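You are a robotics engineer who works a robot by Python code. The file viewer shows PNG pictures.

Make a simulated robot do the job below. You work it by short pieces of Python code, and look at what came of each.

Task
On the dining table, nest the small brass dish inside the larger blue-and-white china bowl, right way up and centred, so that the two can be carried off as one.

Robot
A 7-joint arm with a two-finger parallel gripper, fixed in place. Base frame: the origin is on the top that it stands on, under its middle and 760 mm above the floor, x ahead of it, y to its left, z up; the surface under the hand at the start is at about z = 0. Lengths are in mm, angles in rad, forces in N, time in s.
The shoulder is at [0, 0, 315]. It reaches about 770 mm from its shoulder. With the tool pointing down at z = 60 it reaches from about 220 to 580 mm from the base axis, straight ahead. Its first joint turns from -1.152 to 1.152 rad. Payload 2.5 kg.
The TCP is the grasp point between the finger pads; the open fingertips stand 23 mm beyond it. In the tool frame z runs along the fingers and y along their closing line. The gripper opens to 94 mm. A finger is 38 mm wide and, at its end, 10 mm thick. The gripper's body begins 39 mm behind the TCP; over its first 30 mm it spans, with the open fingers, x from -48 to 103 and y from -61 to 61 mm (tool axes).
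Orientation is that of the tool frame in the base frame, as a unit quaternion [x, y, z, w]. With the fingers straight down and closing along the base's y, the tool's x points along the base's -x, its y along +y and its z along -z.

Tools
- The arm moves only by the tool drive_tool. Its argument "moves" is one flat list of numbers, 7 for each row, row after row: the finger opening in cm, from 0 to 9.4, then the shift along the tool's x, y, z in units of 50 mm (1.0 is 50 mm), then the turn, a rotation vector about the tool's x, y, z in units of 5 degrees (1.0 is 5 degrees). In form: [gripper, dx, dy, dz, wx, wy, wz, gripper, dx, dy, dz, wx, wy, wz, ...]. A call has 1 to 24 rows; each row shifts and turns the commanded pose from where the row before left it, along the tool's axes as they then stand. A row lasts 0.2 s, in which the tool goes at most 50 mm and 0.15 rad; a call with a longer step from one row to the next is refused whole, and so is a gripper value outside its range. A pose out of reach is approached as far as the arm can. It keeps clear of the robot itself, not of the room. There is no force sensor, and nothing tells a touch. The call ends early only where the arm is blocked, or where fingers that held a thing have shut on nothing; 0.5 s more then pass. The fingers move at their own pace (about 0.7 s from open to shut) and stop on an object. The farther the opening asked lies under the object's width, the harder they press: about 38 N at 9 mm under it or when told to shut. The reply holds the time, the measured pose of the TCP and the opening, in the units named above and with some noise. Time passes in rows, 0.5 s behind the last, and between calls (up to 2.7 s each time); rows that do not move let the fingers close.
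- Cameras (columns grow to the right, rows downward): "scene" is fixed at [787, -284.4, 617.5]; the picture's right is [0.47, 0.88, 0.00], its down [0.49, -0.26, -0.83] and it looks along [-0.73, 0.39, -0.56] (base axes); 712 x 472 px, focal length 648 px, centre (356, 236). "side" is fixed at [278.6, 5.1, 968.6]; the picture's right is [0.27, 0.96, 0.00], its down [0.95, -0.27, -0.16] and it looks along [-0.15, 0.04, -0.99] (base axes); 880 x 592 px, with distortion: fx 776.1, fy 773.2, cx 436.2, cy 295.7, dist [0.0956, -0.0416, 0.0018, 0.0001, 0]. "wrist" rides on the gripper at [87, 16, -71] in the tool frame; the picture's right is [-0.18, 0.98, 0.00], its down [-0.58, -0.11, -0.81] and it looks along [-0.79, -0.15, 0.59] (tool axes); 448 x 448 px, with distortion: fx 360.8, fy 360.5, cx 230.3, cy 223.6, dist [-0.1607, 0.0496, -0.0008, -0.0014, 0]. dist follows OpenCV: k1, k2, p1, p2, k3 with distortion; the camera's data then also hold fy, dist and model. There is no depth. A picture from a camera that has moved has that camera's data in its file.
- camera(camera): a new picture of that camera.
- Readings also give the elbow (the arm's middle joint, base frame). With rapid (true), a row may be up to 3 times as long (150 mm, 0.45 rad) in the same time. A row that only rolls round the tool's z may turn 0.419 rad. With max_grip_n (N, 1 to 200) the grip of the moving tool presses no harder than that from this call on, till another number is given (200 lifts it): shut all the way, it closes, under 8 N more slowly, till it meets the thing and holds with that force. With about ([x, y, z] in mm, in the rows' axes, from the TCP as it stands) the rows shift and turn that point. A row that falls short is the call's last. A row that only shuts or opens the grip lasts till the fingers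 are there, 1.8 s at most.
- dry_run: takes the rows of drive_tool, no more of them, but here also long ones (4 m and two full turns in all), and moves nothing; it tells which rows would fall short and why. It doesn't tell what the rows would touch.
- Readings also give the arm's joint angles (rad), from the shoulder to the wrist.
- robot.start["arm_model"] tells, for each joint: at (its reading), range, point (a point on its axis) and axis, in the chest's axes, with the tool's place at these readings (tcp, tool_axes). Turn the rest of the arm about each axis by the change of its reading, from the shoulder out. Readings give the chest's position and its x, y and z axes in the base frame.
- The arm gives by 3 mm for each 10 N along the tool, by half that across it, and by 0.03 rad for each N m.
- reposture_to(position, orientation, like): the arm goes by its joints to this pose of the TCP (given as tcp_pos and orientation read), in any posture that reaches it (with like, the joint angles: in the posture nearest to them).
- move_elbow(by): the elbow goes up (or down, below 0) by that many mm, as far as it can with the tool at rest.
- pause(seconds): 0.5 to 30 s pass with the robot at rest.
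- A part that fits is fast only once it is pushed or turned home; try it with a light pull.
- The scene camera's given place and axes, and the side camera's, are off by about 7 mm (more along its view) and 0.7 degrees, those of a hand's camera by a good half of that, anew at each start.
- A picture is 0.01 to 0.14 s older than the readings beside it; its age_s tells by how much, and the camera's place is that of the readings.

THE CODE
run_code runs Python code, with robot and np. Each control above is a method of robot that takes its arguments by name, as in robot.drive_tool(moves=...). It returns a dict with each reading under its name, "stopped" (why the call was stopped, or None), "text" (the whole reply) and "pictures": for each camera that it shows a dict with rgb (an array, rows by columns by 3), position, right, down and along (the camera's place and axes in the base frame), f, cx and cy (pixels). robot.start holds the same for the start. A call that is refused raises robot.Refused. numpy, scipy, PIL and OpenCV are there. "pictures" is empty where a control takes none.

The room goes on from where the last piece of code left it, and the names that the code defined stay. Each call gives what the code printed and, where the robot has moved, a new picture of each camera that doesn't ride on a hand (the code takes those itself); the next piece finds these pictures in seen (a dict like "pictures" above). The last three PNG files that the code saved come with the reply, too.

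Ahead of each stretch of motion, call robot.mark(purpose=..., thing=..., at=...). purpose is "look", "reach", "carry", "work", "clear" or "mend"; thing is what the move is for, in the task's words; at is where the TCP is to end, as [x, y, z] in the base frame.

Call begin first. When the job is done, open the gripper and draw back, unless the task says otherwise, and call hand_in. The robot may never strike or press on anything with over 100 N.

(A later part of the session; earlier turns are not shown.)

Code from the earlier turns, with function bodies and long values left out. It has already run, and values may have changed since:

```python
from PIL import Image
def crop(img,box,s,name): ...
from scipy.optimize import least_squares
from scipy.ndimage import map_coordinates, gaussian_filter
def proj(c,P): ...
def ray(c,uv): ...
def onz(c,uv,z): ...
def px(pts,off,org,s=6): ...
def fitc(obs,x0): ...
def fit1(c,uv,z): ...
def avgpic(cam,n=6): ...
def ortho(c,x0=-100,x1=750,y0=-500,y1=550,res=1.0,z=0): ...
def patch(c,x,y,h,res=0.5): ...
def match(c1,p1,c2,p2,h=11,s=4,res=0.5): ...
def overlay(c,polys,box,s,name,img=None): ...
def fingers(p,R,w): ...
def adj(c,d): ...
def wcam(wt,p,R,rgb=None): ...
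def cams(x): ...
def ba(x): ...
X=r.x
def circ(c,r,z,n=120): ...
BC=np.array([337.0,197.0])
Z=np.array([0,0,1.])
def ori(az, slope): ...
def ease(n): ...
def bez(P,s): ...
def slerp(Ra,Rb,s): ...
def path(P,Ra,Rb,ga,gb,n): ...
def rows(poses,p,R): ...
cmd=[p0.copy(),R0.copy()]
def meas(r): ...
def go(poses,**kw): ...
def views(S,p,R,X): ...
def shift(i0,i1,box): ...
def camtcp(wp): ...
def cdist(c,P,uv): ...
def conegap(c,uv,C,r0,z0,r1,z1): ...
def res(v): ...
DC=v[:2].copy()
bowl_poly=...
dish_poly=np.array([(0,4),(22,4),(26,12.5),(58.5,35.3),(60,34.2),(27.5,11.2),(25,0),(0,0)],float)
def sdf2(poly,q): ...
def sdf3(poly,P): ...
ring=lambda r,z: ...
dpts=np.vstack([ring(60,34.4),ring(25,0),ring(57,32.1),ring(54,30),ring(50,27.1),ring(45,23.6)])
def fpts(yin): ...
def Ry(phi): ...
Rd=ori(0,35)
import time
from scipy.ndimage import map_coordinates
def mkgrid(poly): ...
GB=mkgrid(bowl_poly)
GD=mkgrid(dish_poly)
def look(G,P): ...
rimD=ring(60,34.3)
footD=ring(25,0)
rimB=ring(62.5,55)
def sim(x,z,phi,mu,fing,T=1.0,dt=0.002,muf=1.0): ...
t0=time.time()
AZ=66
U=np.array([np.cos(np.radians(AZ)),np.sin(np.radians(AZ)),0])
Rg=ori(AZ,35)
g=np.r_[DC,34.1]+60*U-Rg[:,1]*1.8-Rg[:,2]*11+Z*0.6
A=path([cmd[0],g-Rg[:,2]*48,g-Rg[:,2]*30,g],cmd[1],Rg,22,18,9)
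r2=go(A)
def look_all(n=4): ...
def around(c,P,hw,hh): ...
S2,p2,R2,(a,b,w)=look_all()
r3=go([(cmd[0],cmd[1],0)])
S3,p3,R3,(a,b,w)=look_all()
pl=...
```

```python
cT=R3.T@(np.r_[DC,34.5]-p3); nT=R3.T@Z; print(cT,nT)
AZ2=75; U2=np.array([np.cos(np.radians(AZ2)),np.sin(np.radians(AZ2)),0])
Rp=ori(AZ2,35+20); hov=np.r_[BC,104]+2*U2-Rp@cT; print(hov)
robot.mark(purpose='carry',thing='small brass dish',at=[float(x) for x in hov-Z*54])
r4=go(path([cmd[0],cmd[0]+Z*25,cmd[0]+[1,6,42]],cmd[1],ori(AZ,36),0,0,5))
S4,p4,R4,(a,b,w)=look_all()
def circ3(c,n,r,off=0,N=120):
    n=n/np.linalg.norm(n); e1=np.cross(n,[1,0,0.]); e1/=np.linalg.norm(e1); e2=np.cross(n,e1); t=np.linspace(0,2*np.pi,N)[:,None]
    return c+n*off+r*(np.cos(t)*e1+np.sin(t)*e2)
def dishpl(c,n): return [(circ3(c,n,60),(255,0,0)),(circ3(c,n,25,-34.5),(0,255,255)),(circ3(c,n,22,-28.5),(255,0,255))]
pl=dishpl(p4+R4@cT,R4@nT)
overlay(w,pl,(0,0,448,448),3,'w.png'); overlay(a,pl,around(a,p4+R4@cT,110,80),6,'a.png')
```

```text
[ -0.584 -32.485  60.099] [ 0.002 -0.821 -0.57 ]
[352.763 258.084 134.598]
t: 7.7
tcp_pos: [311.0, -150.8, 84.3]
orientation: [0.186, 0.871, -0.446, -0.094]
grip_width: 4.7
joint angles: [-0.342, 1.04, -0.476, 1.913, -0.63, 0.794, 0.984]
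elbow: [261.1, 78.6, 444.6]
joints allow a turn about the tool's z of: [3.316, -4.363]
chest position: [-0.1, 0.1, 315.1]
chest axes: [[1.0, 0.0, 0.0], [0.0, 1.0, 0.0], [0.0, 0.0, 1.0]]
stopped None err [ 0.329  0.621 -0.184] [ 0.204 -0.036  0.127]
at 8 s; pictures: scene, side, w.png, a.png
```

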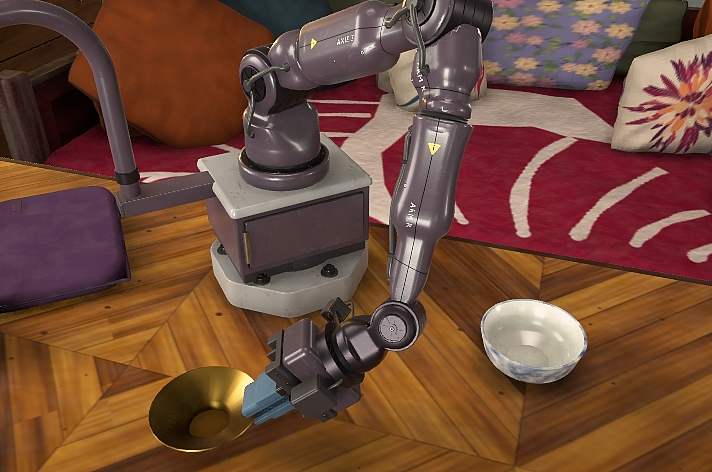

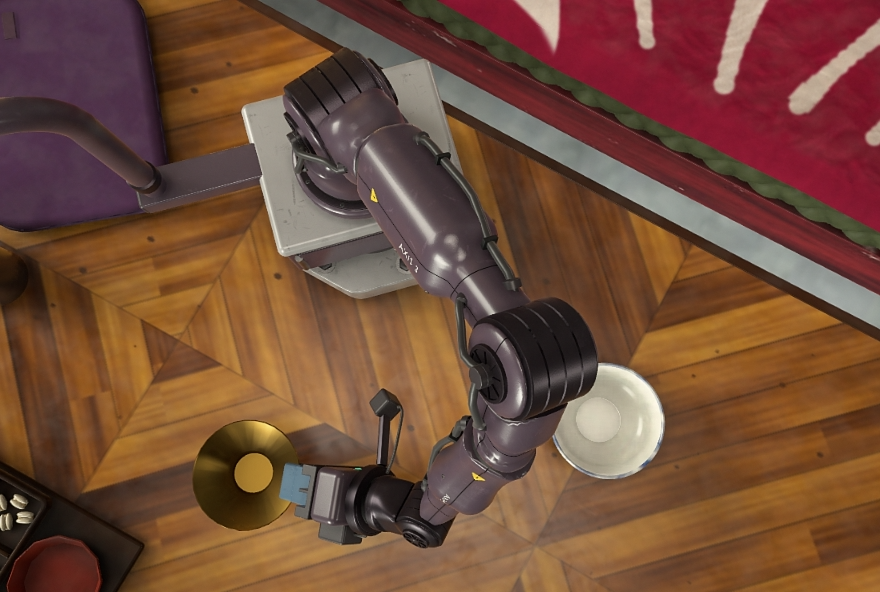

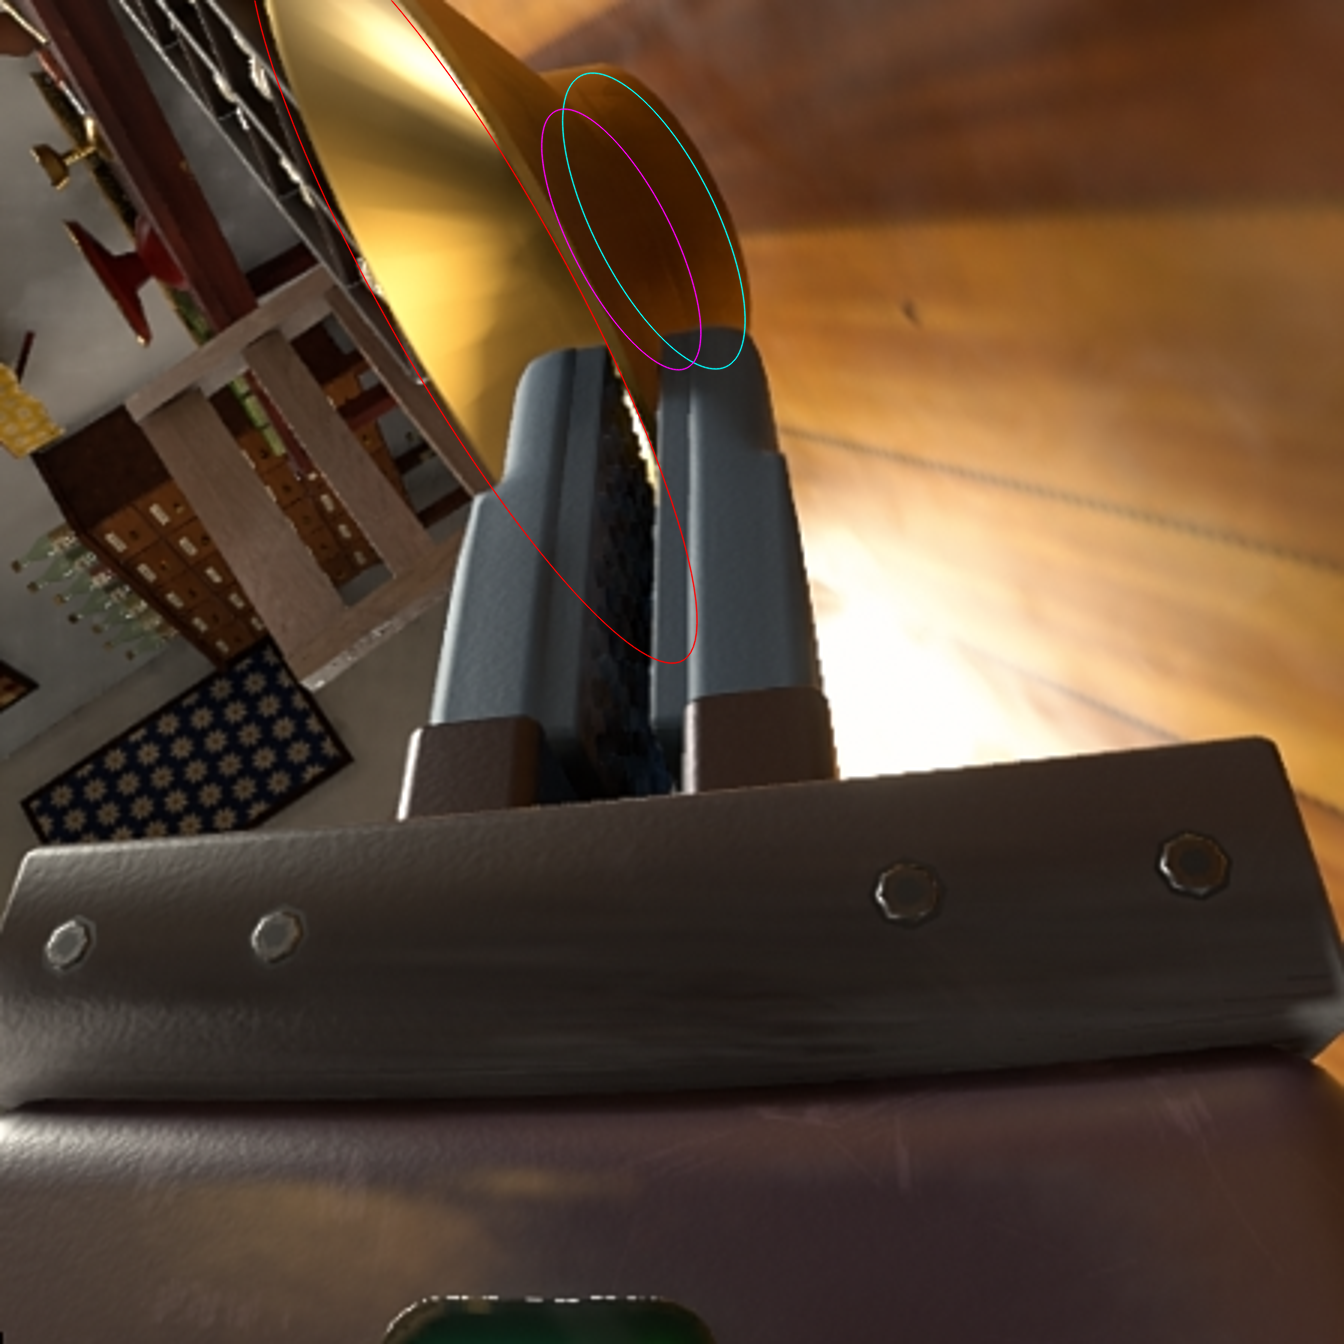

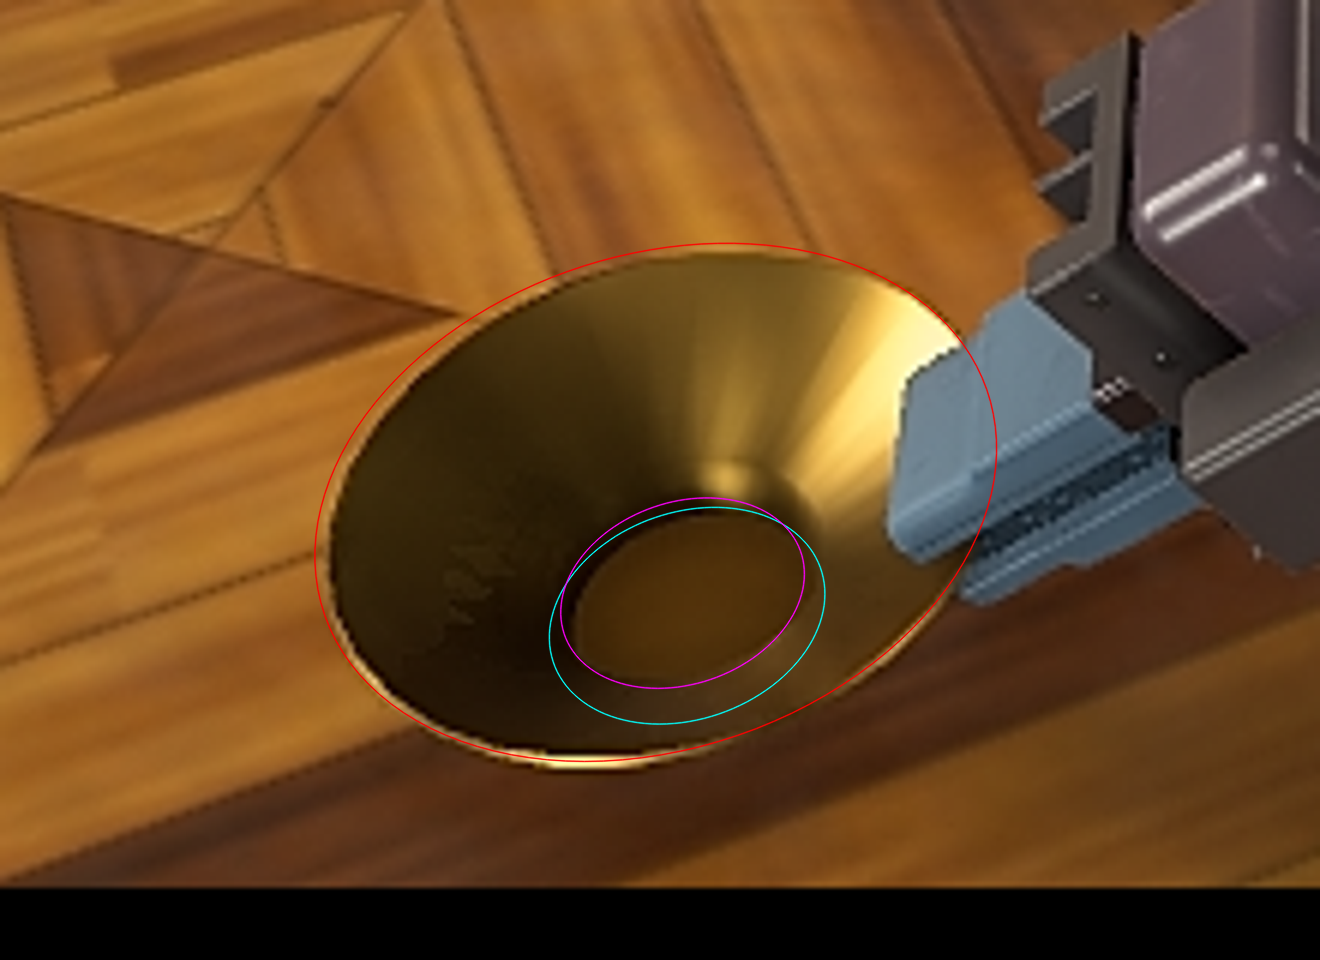

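```python
Rp=ori(AZ,35+20); hov=np.r_[BC,98]+2*U-Rp@cT
A=path([cmd[0],cmd[0]+[10,90,95],hov+[-12,-80,75],hov+Z*45,hov],cmd[1],Rp,0,0,18)
body=np.array([(x,y,z) for x in (-48,0,50,103) for y in (-61,61) for z in (-39,-70,-110)]+[(x,13,23) for x in (-19,19)],float)
for q,S,_ in A:
    c=q+S@cT; n=S@nT; P=np.vstack([circ3(c,n,60),circ3(c,n,25,-34.5)])
    print(q.round(0),sdf3(bowl_poly,P-np.r_[BC,0]).min().round(0),sdf3(bowl_poly,q+body@S.T-np.r_[BC,0]).min().round(0))
m=rows(A,*cmd); print(np.linalg.norm(m[:,1:4],axis=1).max()*50)
dr=robot.dry_run(moves=[float(x) for x in m.ravel()])['text']; print(dr)
cl=min(sdf3(bowl_poly,np.vstack([circ3(q+S@cT,S@nT,60),circ3(q+S@cT,S@nT,25,-34.5),q+body@S.T])-np.r_[BC,0]).min() for q,S,_ in A)
if cl>18 and 'every row' in dr:
    r5=go(A)
    S5,p5,R5,(a,b,w)=look_all(6)
    pl=dishpl(p5+R5@cT,R5@nT)+[(circ(BC,66.2,54.8),(0,255,0))]
    overlay(w,pl,(0,0,448,448),3,'w.png'); overlay(a,pl,(450,235,650,395),7,'a.png'); overlay(b,pl,(530,345,730,505),7,'b.png')
```

```text
[ 311. -149.   87.] 286.0 144.0
[ 312. -140.   95.] 278.0 140.0
[ 314. -126.  106.] 266.0 134.0
[ 316. -107.  119.] 249.0 128.0
[319. -82. 132.] 228.0 124.0
[322. -52. 144.] 204.0 117.0
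[326. -20. 155.] 179.0 106.0
[331.  15. 164.] 155.0 98.0
[335.  52. 171.] 129.0 101.0
[340.  89. 176.] 100.0 104.0
[345. 125. 178.] 79.0 97.0
[349. 160. 177.] 66.0 97.0
[353. 191. 174.] 53.0 96.0
[357. 218. 167.] 45.0 89.0
[360. 239. 156.] 47.0 76.0
[362. 251. 143.] 39.0 62.0
[362. 255. 133.] 28.0 51.0
[362. 255. 129.] 24.0 47.0
37.51842108970589
every row is in reach
t: 11.8
tcp_pos: [361.2, 254.6, 128.5]
orientation: [0.199, 0.932, -0.296, -0.063]
grip_width: 4.6
joint angles: [-0.78, 1.082, -0.129, 1.162, -0.148, 1.459, 1.166]
elbow: [199.3, 191.2, 432.2]
joints allow a turn about the tool's z of: [2.094, -4.538]
chest position: [-0.1, 0.1, 315.1]
chest axes: [[1.0, 0.0, 0.0], [0.0, 1.0, 0.0], [0.0, 0.0, 1.0]]
stopped None err [-0.924 -0.266 -0.098] [0.235 0.039 0.093]
at 12 s; pictures: scene, side, w.png, a.png, b.png
```

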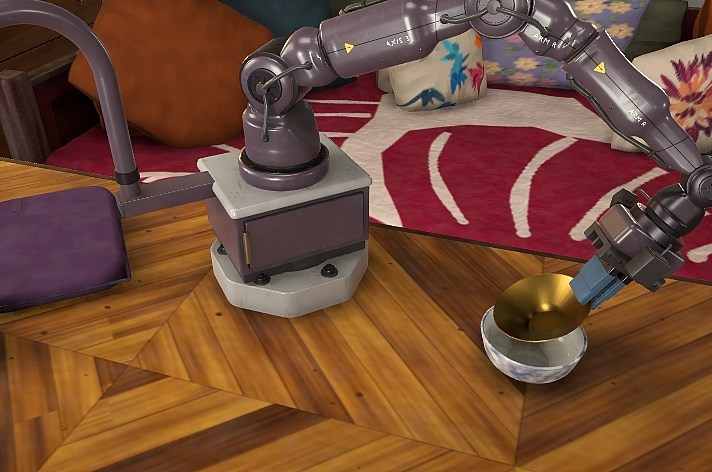

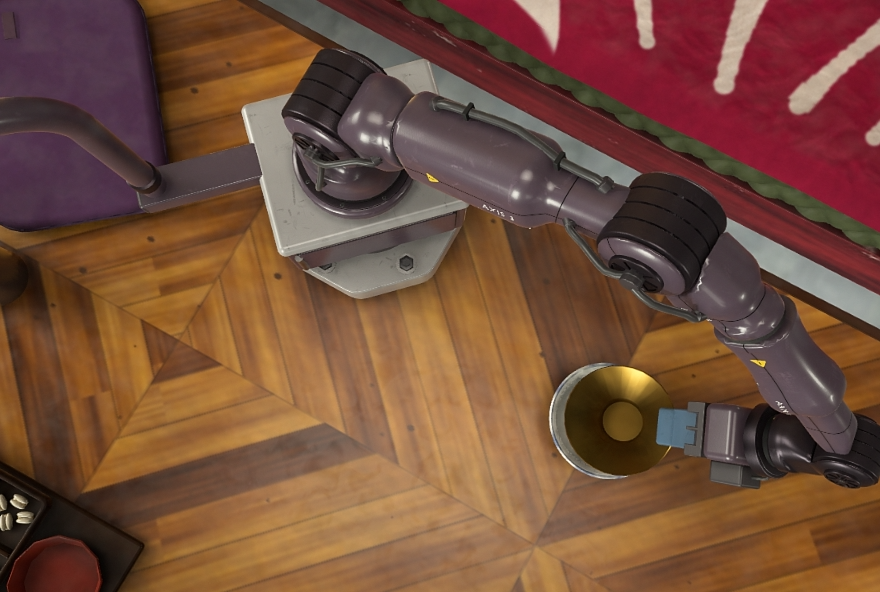

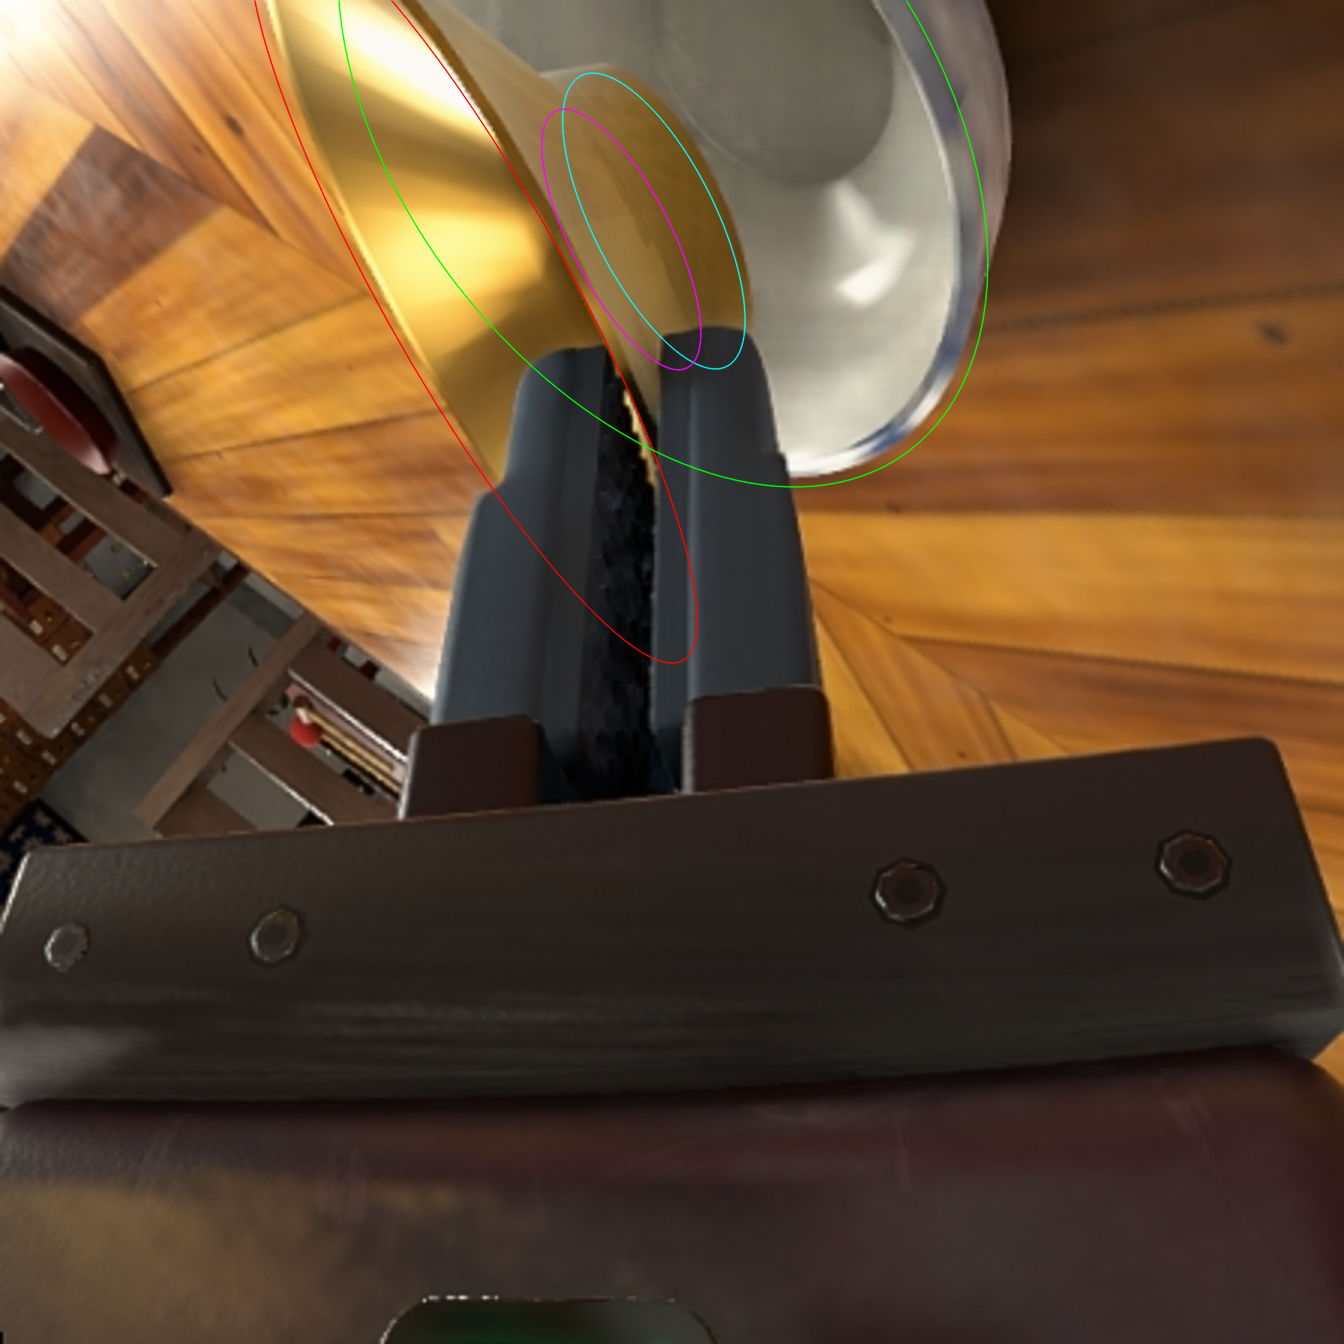

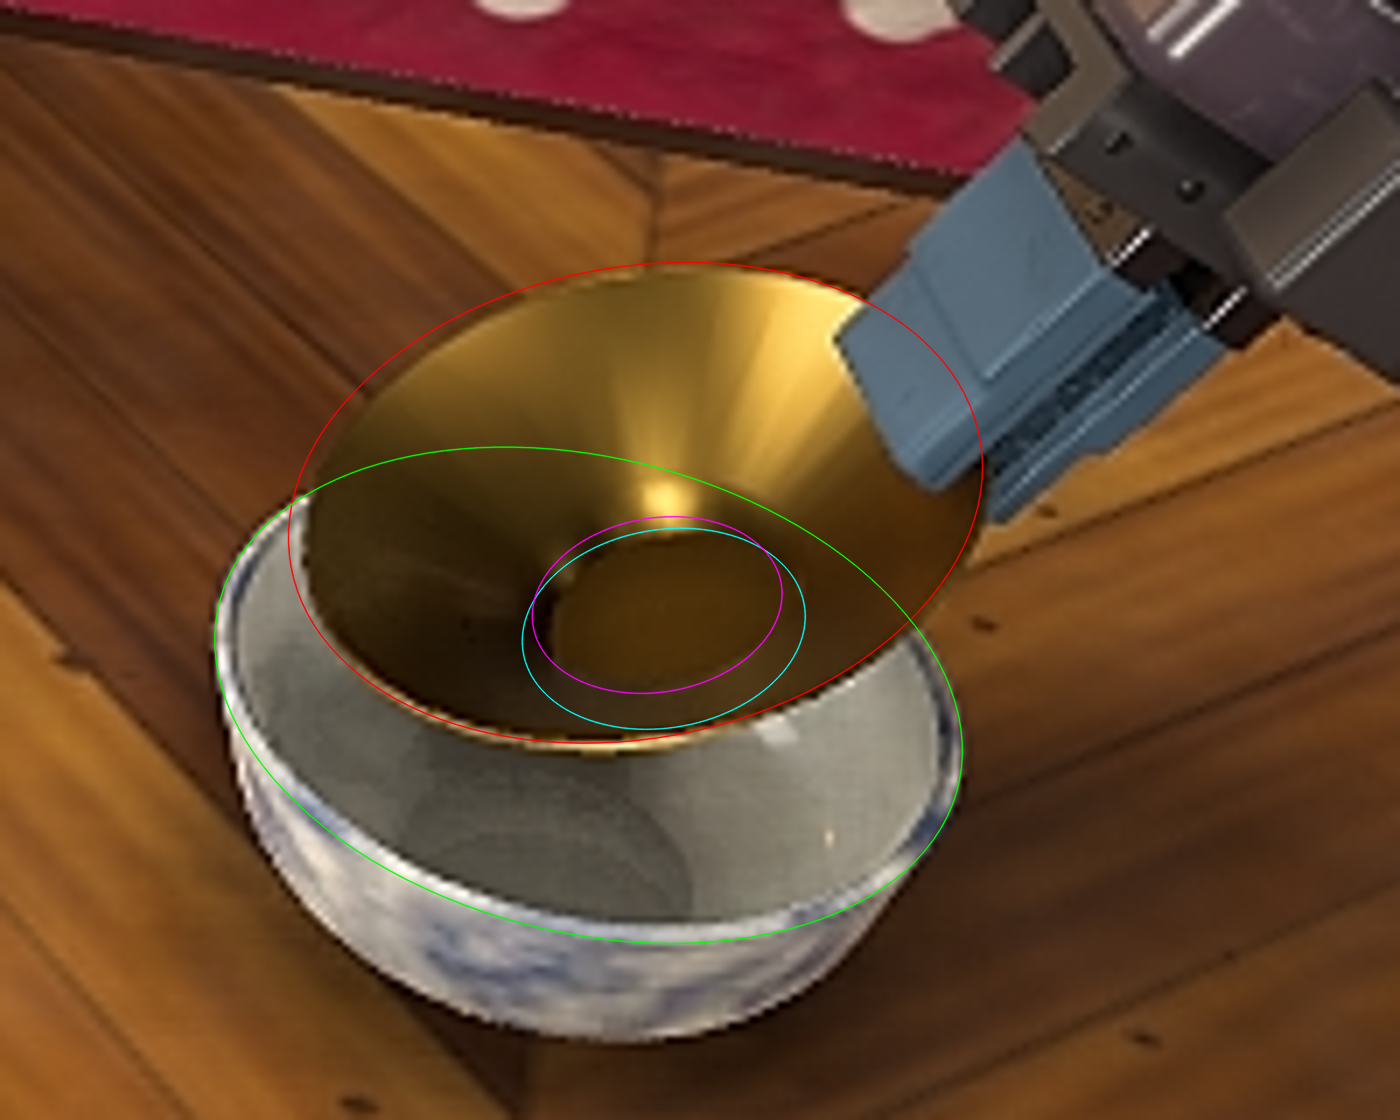

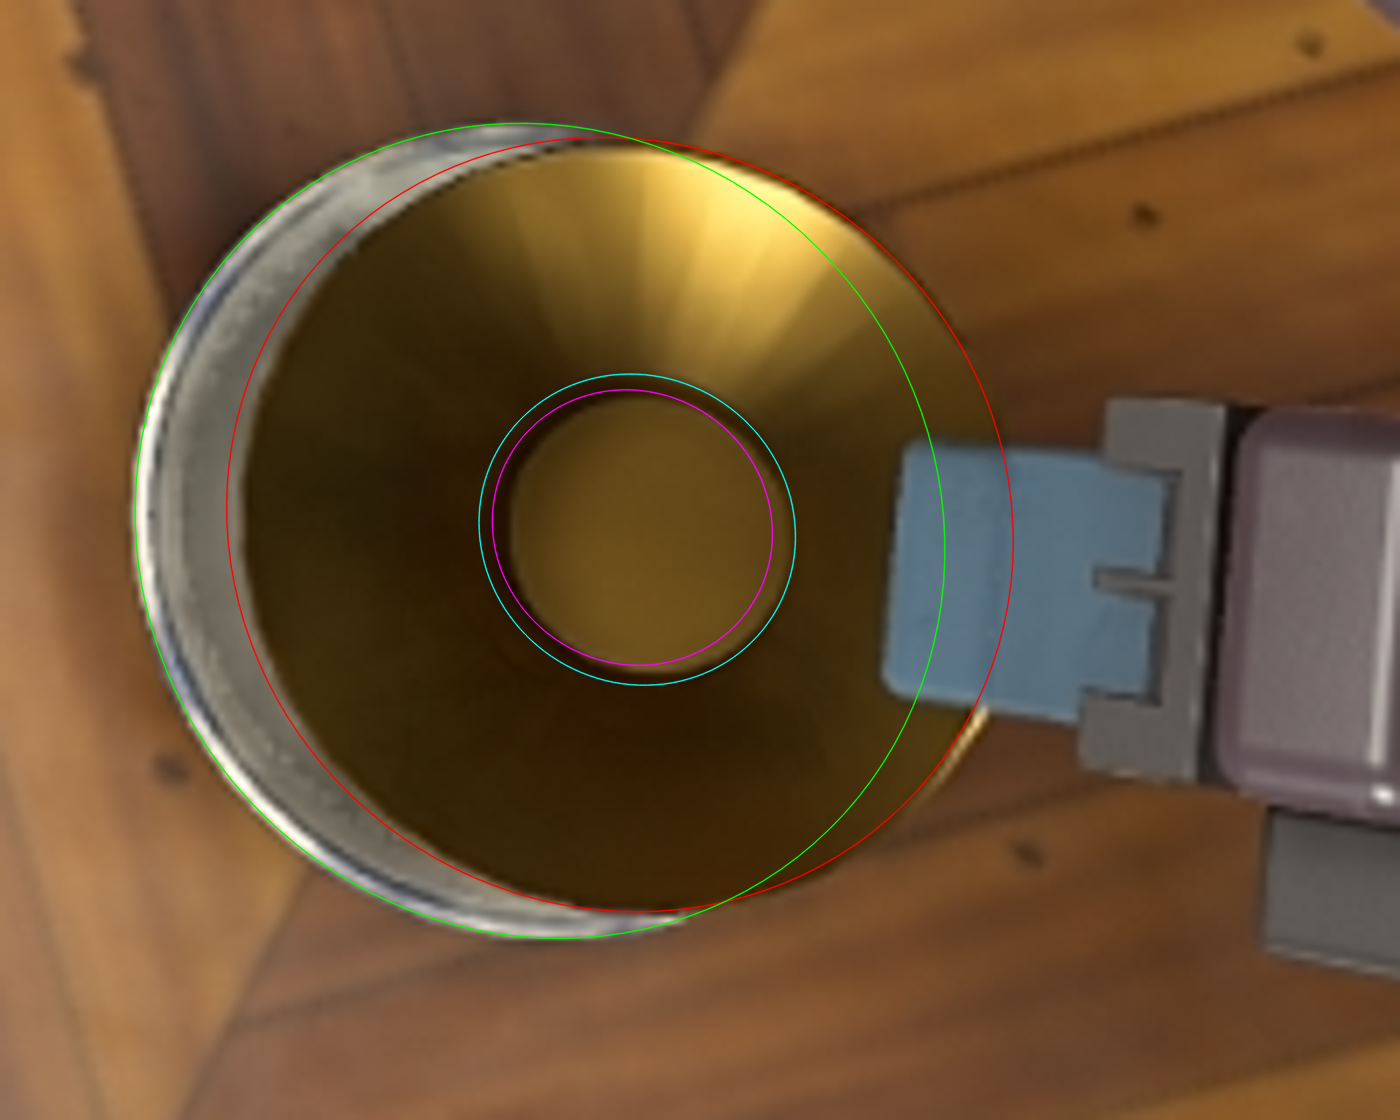

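```python
def edges(c,P,rng=3.5,keep=None):
    uv=proj(c,P); t=np.gradient(uv,axis=0); t/=np.linalg.norm(t,axis=1,keepdims=True); n=np.c_[t[:,1],-t[:,0]]
    s=np.arange(-rng,rng+.01,0.2); Q=uv[:,None]+s[None,:,None]*n[:,None]
    im=np.sqrt(c['rgb'].astype(float)); pr=np.stack([map_coordinates(im[...,k],[Q[...,1],Q[...,0]],order=3) for k in range(3)],-1)
    gr=np.linalg.norm(np.gradient(pr,axis=1),axis=2)*5; i=gr.argmax(1); ok=(i>0)&(i<len(s)-1)&(gr.max(1)>0.6)
    if keep is not None: ok&=keep
    return Q[np.arange(len(Q)),i][ok]
def fitdish(cs,c,n,excl=None,it=3,rng=3.5):
    x=np.r_[c,n[0]/n[2],n[1]/n[2],60,28.5]
    for k in range(it):
        c=x[:3]; n=np.r_[x[3:5],1]; obs=[]
        for j,cam in enumerate(cs):
            P=circ3(c,n,60,0,90); kp=None if excl is None else excl(j,P)
            obs.append((cam,0,edges(cam,P,rng if k==0 else 2,kp)))
            P=circ3(c,n,22,-x[6],40); kp=None if excl is None else excl(j,P)
            obs.append((cam,1,edges(cam,P,rng if k==0 else 2,kp)))
        f=lambda x:np.concatenate([cdist(cam,circ3(x[:3],np.r_[x[3:5],1],22 if t else x[5],-x[6]*t,500),uv) for cam,t,uv in obs if len(uv)]+[[(x[6]-28.5)/0.5]])
        r=least_squares(f,x,loss='soft_l1',f_scale=0.4,x_scale=[1,1,1,.02,.02,1,1],diff_step=None); x=r.x
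    n=np.r_[x[3:5],1]; n/=np.linalg.norm(n)
    print('fit',x,'rms',np.sqrt(np.mean(r.fun**2)).round(2),[len(o[2]) for o in obs]); return x[:3],n
Vv=np.cross(Z,U); Fm=np.c_[U,Vv,Z]
def rel(c,n): print('rel to bowl (u,v,z)',Fm.T@(c-np.r_[BC,0]),'tilt u,v',np.degrees(np.arctan2(-n@U,n[2])).round(1),np.degrees(np.arctan2(-n@Vv,n[2])).round(1))
c5,n5=fitdish([a,b],p5+R5@cT+[1,1,-1],R5@nT,lambda j,P:np.linalg.norm(P-p5,axis=1)>36); rel(c5,n5)
cT5=R5.T@(c5-p5); nT5=R5.T@n5; print(cT5,nT5,cT,nT)
# bowl by the same edge method
a4,b4,_=views(S4,p4,R4,X)
P=circ(BC,66.2,54.8,120); dv=(P[:,:2]-BC)/66.2
ea=edges(a4,P,1.5,dv@np.array([-.68,.73])>0); eb=np.vstack([edges(b4,P,1.5,dv@U[:2]>-0.2),edges(b,P,1.5,dv@U[:2]<-0.2)])
ef=[(a4,edges(a4,circ(BC,27.2,6.5,60),1.5,(circ(BC,27.2,6.5,60)[:,:2]-BC)@np.array([-.68,.73])>0))]
print(fitc([(a4,ea),(b4,eb)],[*BC,55,66]),fit1(b4,eb,54.8))
Bw=px([(900,0),(945,85),(975,175),(985,260),(972,350),(935,420),(870,463),(800,477)],(0,0),(0,0),3)
Bwi=px([(873,0),(920,90),(948,190),(953,270),(938,350),(900,410),(850,447),(790,460)],(0,0),(0,0),3)
Bwf=px([(885,40),(895,100),(875,160),(820,183),(760,170),(710,135),(675,85)],(0,0),(0,0),3)
for z in (53,54,55,56): print(z,(np.linalg.norm(onz(w,Bw,z)[:,:2]-BC,axis=1)).round(1),(np.linalg.norm(onz(w,Bwi,z)[:,:2]-BC,axis=1)).round(1))
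for z in (4,6.5,9): print(z,fit1(w,Bwf,z))
pl=dishpl(c5,n5)+fingers(p5,R5,4.6)
overlay(w,pl,(0,0,448,300),3,'w.png'); overlay(a,pl,(450,235,650,395),6,'a.png'); overlay(b,pl,(530,345,730,505),6,'b.png')
```

```text
fit [337.464 200.694  96.998  -0.168  -0.34   59.384  30.729] rms 0.54 [73, 26, 73, 40]
rel to bowl (u,v,z) [ 3.563  1.079 96.998] tilt u,v 20.8 -0.9
[ -1.13  -30.26   59.526] [ 0.013 -0.828 -0.561] [ -0.584 -32.485  60.099] [ 0.002 -0.821 -0.57 ]
(array([337.1, 196.6,  55.3,  66.1]), np.float64(0.3)) (array([337.1, 196.6,  66.1]), np.float64(0.31))
53 [64.2 64.3 64.7 64.9 65.2 65.6 65.1 65.1] [60.8 60.5 60.1 59.9 60.  60.  60.6 60.8]
54 [64.9 65.  65.3 65.4 65.4 65.5 64.7 64.3] [61.5 61.2 60.7 60.3 60.2 59.9 60.2 60. ]
55 [65.6 65.7 65.9 65.8 65.6 65.5 64.3 63.6] [62.2 61.9 61.3 60.8 60.5 59.9 59.8 59.3]
56 [66.3 66.4 66.5 66.3 65.9 65.5 63.9 62.8] [63.  62.6 61.9 61.3 60.7 59.8 59.4 58.6]
4 (array([336.6, 194.7,  26.7]), np.float64(0.53))
6.5 (array([336.2, 196.9,  26.3]), np.float64(0.53))
9 (array([335.7, 199. ,  25.9]), np.float64(0.52))
at 12 s; pictures: w.png, a.png, b.png
```

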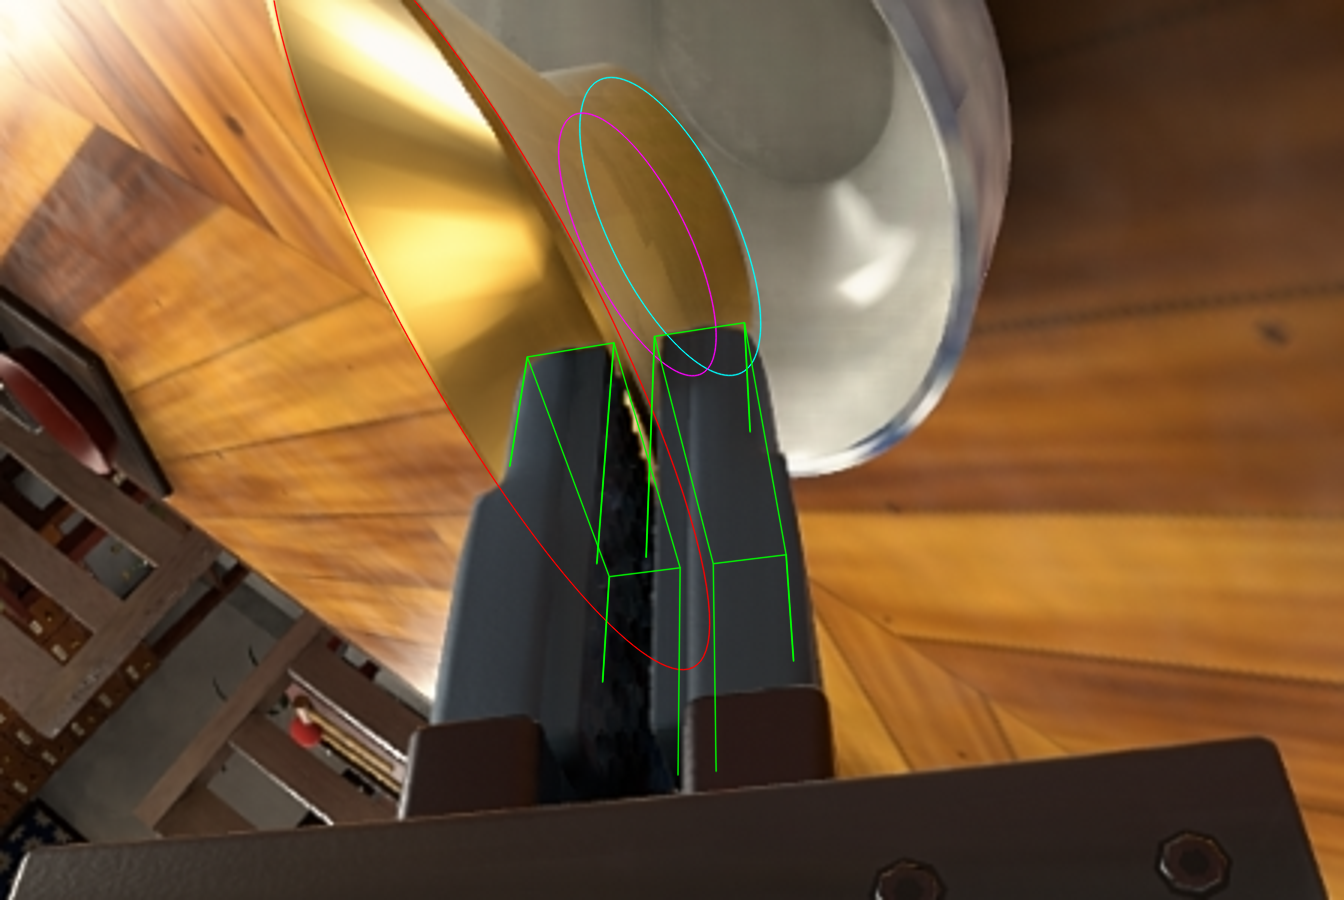

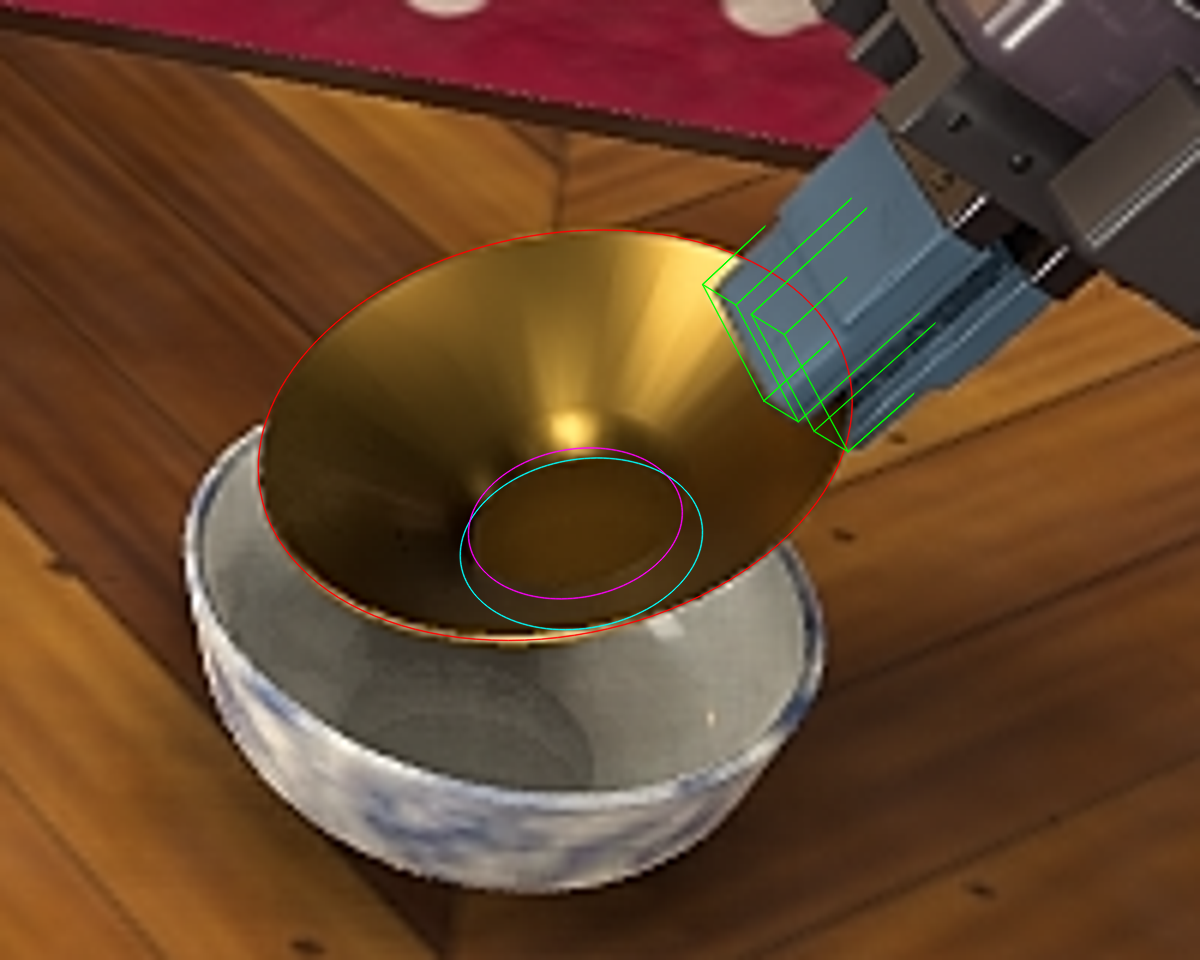

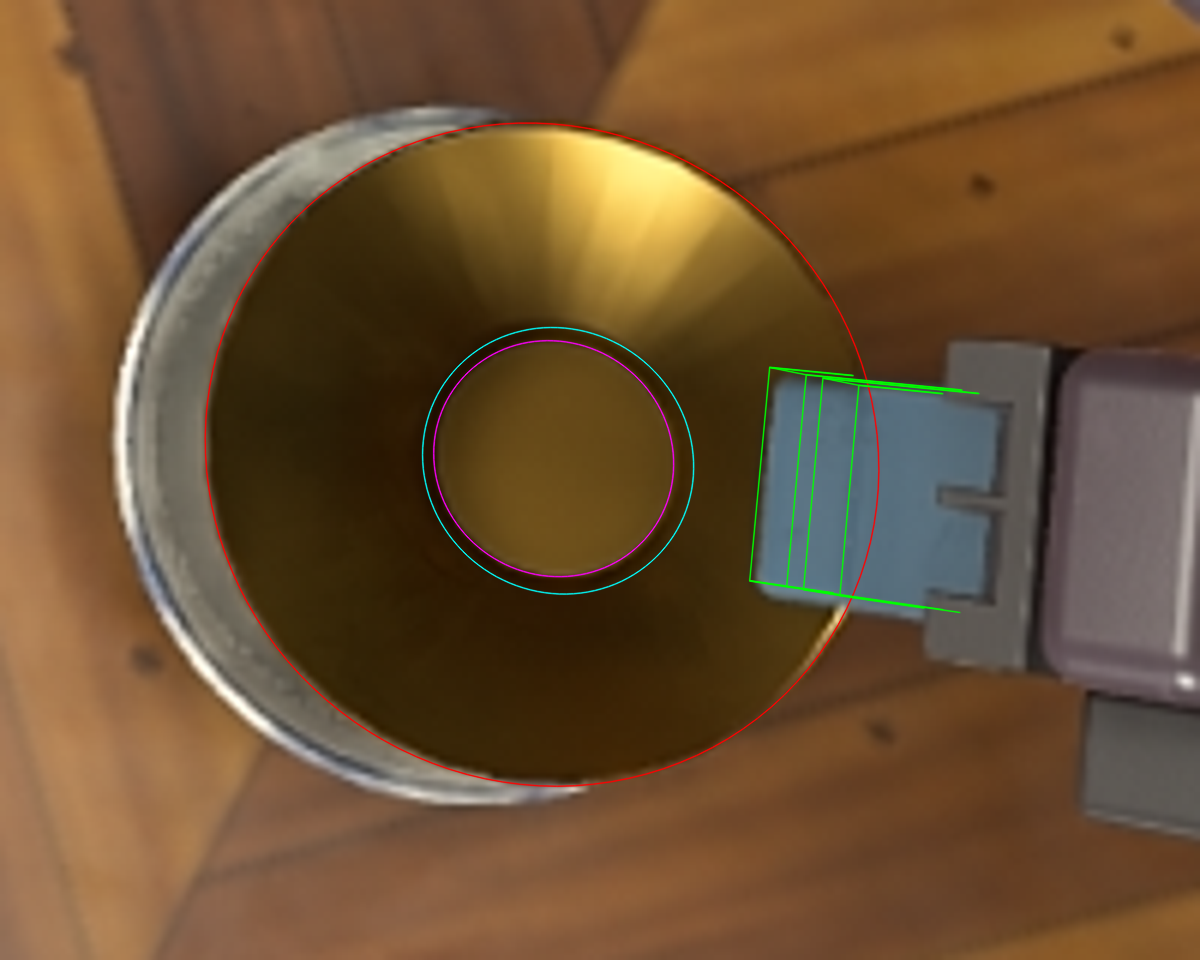

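```python
BC=np.array([337.1,196.6]); B3=np.r_[BC,0]
bowl_polyA=bowl_poly.copy()
bowl_polyB=np.array([(0,6.5),(26.7,6.5),(38,12.5),(47,19.5),(52,24),(55,28.5),(57,34),(59,43),(61.4,55),(66.1,55),(63,40),(58.5,24),(50,15),(30,4),(30,0),(0,0)],float)
GA=GB; GB=mkgrid(bowl_polyB); rimB=ring(61.4,55)
cTf=np.array([0,-31.2,60.0])
print('grip depth',23-(cTf+60*np.array([0,.561,-.828]))[2],(cTf+60*np.array([0,.561,-.828]))[1])
for phi in (16,19,21,23,25):
    Rf=ori(0,phi+34.2); Dp=(dpts-[0,0,34.4])@Ry(phi).T; Fp=(fpts(2.4)-cTf)@Rf.T
    for x in (-1,0,1,2,4,6):
        o=[]
        for G in (GA,GB):
            z=80
            while look(G,Dp+[x,0,z])[0].min()>0.0: z-=0.1
            o+=[z,look(G,Fp+[x,0,z])[0].min()]
        print(phi,x,np.round(o,1))
```

```text
grip depth 12.68 2.4600000000000044
16 -1 [53.5  1.9 58.   4.1]
16 0 [49.5 -0.1 54.   1. ]
16 1 [46.6 -1.7 51.1 -1.1]
16 2 [46.4 -1.7 49.1 -1.8]
16 4 [46.4 -1.8 48.8 -2.3]
16 6 [46.9 -1.4 51.2 -2.2]
19 -1 [52.8  3.5 57.3  6.2]
19 0 [49.7  0.9 54.   2.8]
19 1 [47.1 -0.7 51.5  0.3]
19 2 [47.1 -1.6 49.7 -1. ]
19 4 [47.1 -1.5 48.6 -1.5]
19 6 [47.1 -1.5 50.4 -1.1]
21 -1 [52.5  4.6 56.9  7.8]
21 0 [49.7  2.5 54.   4.7]
21 1 [48.   1.  51.7  2.2]
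21 2 [47.5  0.2 50.   0.5]
21 4 [47.5 -1.7 48.7 -0.8]
21 6 [47.5 -1.6 49.9  0.4]
23 -1 [52.2  5.9 56.6  9.4]
23 0 [50.2  3.8 54.   6.7]
23 1 [48.7  2.1 51.9  4.4]
23 2 [47.9  0.9 50.3  2.8]
23 4 [47.9  0.4 48.9  1.4]
23 6 [47.9  0.4 49.6  2.1]
25 -1 [52.4  7.9 56.4 11.2]
25 0 [50.9  6.1 54.   8.7]
25 1 [49.4  4.4 52.1  6.6]
25 2 [48.2  2.9 50.6  5.1]
25 4 [48.2  2.7 49.   3.5]
25 6 [48.2  2.7 49.4  3.9]
at 12 s; pictures: none, as the robot has not moved
```

```python
cC=cmd[1].T@(c5-cmd[0]); nC=cmd[1].T@n5   # dish in the commanded frame
Rp=ori(AZ,57.2); tgt=B3+1.6*U+Z*52.5-Rp@cC
robot.mark(purpose='carry',thing='small brass dish',at=[float(x) for x in tgt-Z*3])
r6=go(path([cmd[0],tgt+Z*28+U*1,tgt],cmd[1],Rp,0,0,9))
S6,p6,R6,(a,b,w)=look_all(6)
c6,n6=fitdish([a,b],cmd[0]+cmd[1]@cC,cmd[1]@nC,lambda j,P:(np.linalg.norm(P-p6,axis=1)>36)&((j==1)|(np.linalg.norm(onz(a,proj(a,P),55)[:,:2]-BC,axis=1)<57)|(P[:,2]>58)),rng=2); rel(c6,n6)
print('bowl shift',shift(S5['scene']['rgb'],S6['scene']['rgb'],(490,366,575,388)),shift(S5['side']['rgb'],S6['side']['rgb'],(545,395,555,445)))
def wdiff(Sa,Sb):
    f=lambda S:np.linalg.norm(np.stack(np.gradient(gaussian_filter(np.sqrt(S['wrist']['rgb'].astype(float)),(0.7,0.7,0)),axis=(0,1))),axis=(0,3))
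    e1,e2=f(Sa),f(Sb); return np.clip(np.stack([e1,e2,e2],-1)*160,0,255).astype(np.uint8)
crop(S6['wrist']['rgb'],(0,0,448,300),3,'w.png')
m=Image.new('RGB',(1344,1500)); m.paste(Image.open('w.png'),(0,0)); m.paste(crop(wdiff(S5,S6),(70,0,294,100),6,'w.png'),(0,900)); m.save('w.png')
crop(a['rgb'],(470,265,640,395),8,'a.png'); crop(b['rgb'],(535,350,705,490),8,'b.png')
```

```text
t: 13.7
tcp_pos: [364.4, 251.9, 88.0]
orientation: [0.2, 0.937, -0.279, -0.059]
grip_width: 4.6
joint angles: [-0.77, 1.145, -0.122, 1.175, -0.14, 1.351, 1.176]
elbow: [208.2, 197.9, 414.2]
joints allow a turn about the tool's z of: [2.094, -4.538]
chest position: [-0.1, 0.1, 315.1]
chest axes: [[1.0, 0.0, 0.0], [0.0, 1.0, 0.0], [0.0, 0.0, 1.0]]
stopped None err [2.5   0.815 1.639] [ 0.35  -0.006  0.099]
fit [338.051 198.89   55.906  -0.19   -0.355  60.009  30.229] rms 0.61 [42, 28, 70, 40]
rel to bowl (u,v,z) [ 2.479  0.063 55.906] tilt u,v 21.9 -1.7
bowl shift (array([-0.54, -0.04], dtype=float32), 0.985) (array([-0.96,  0.29], dtype=float32), 0.846)
at 14 s; pictures: scene, side, w.png, a.png, b.png
```

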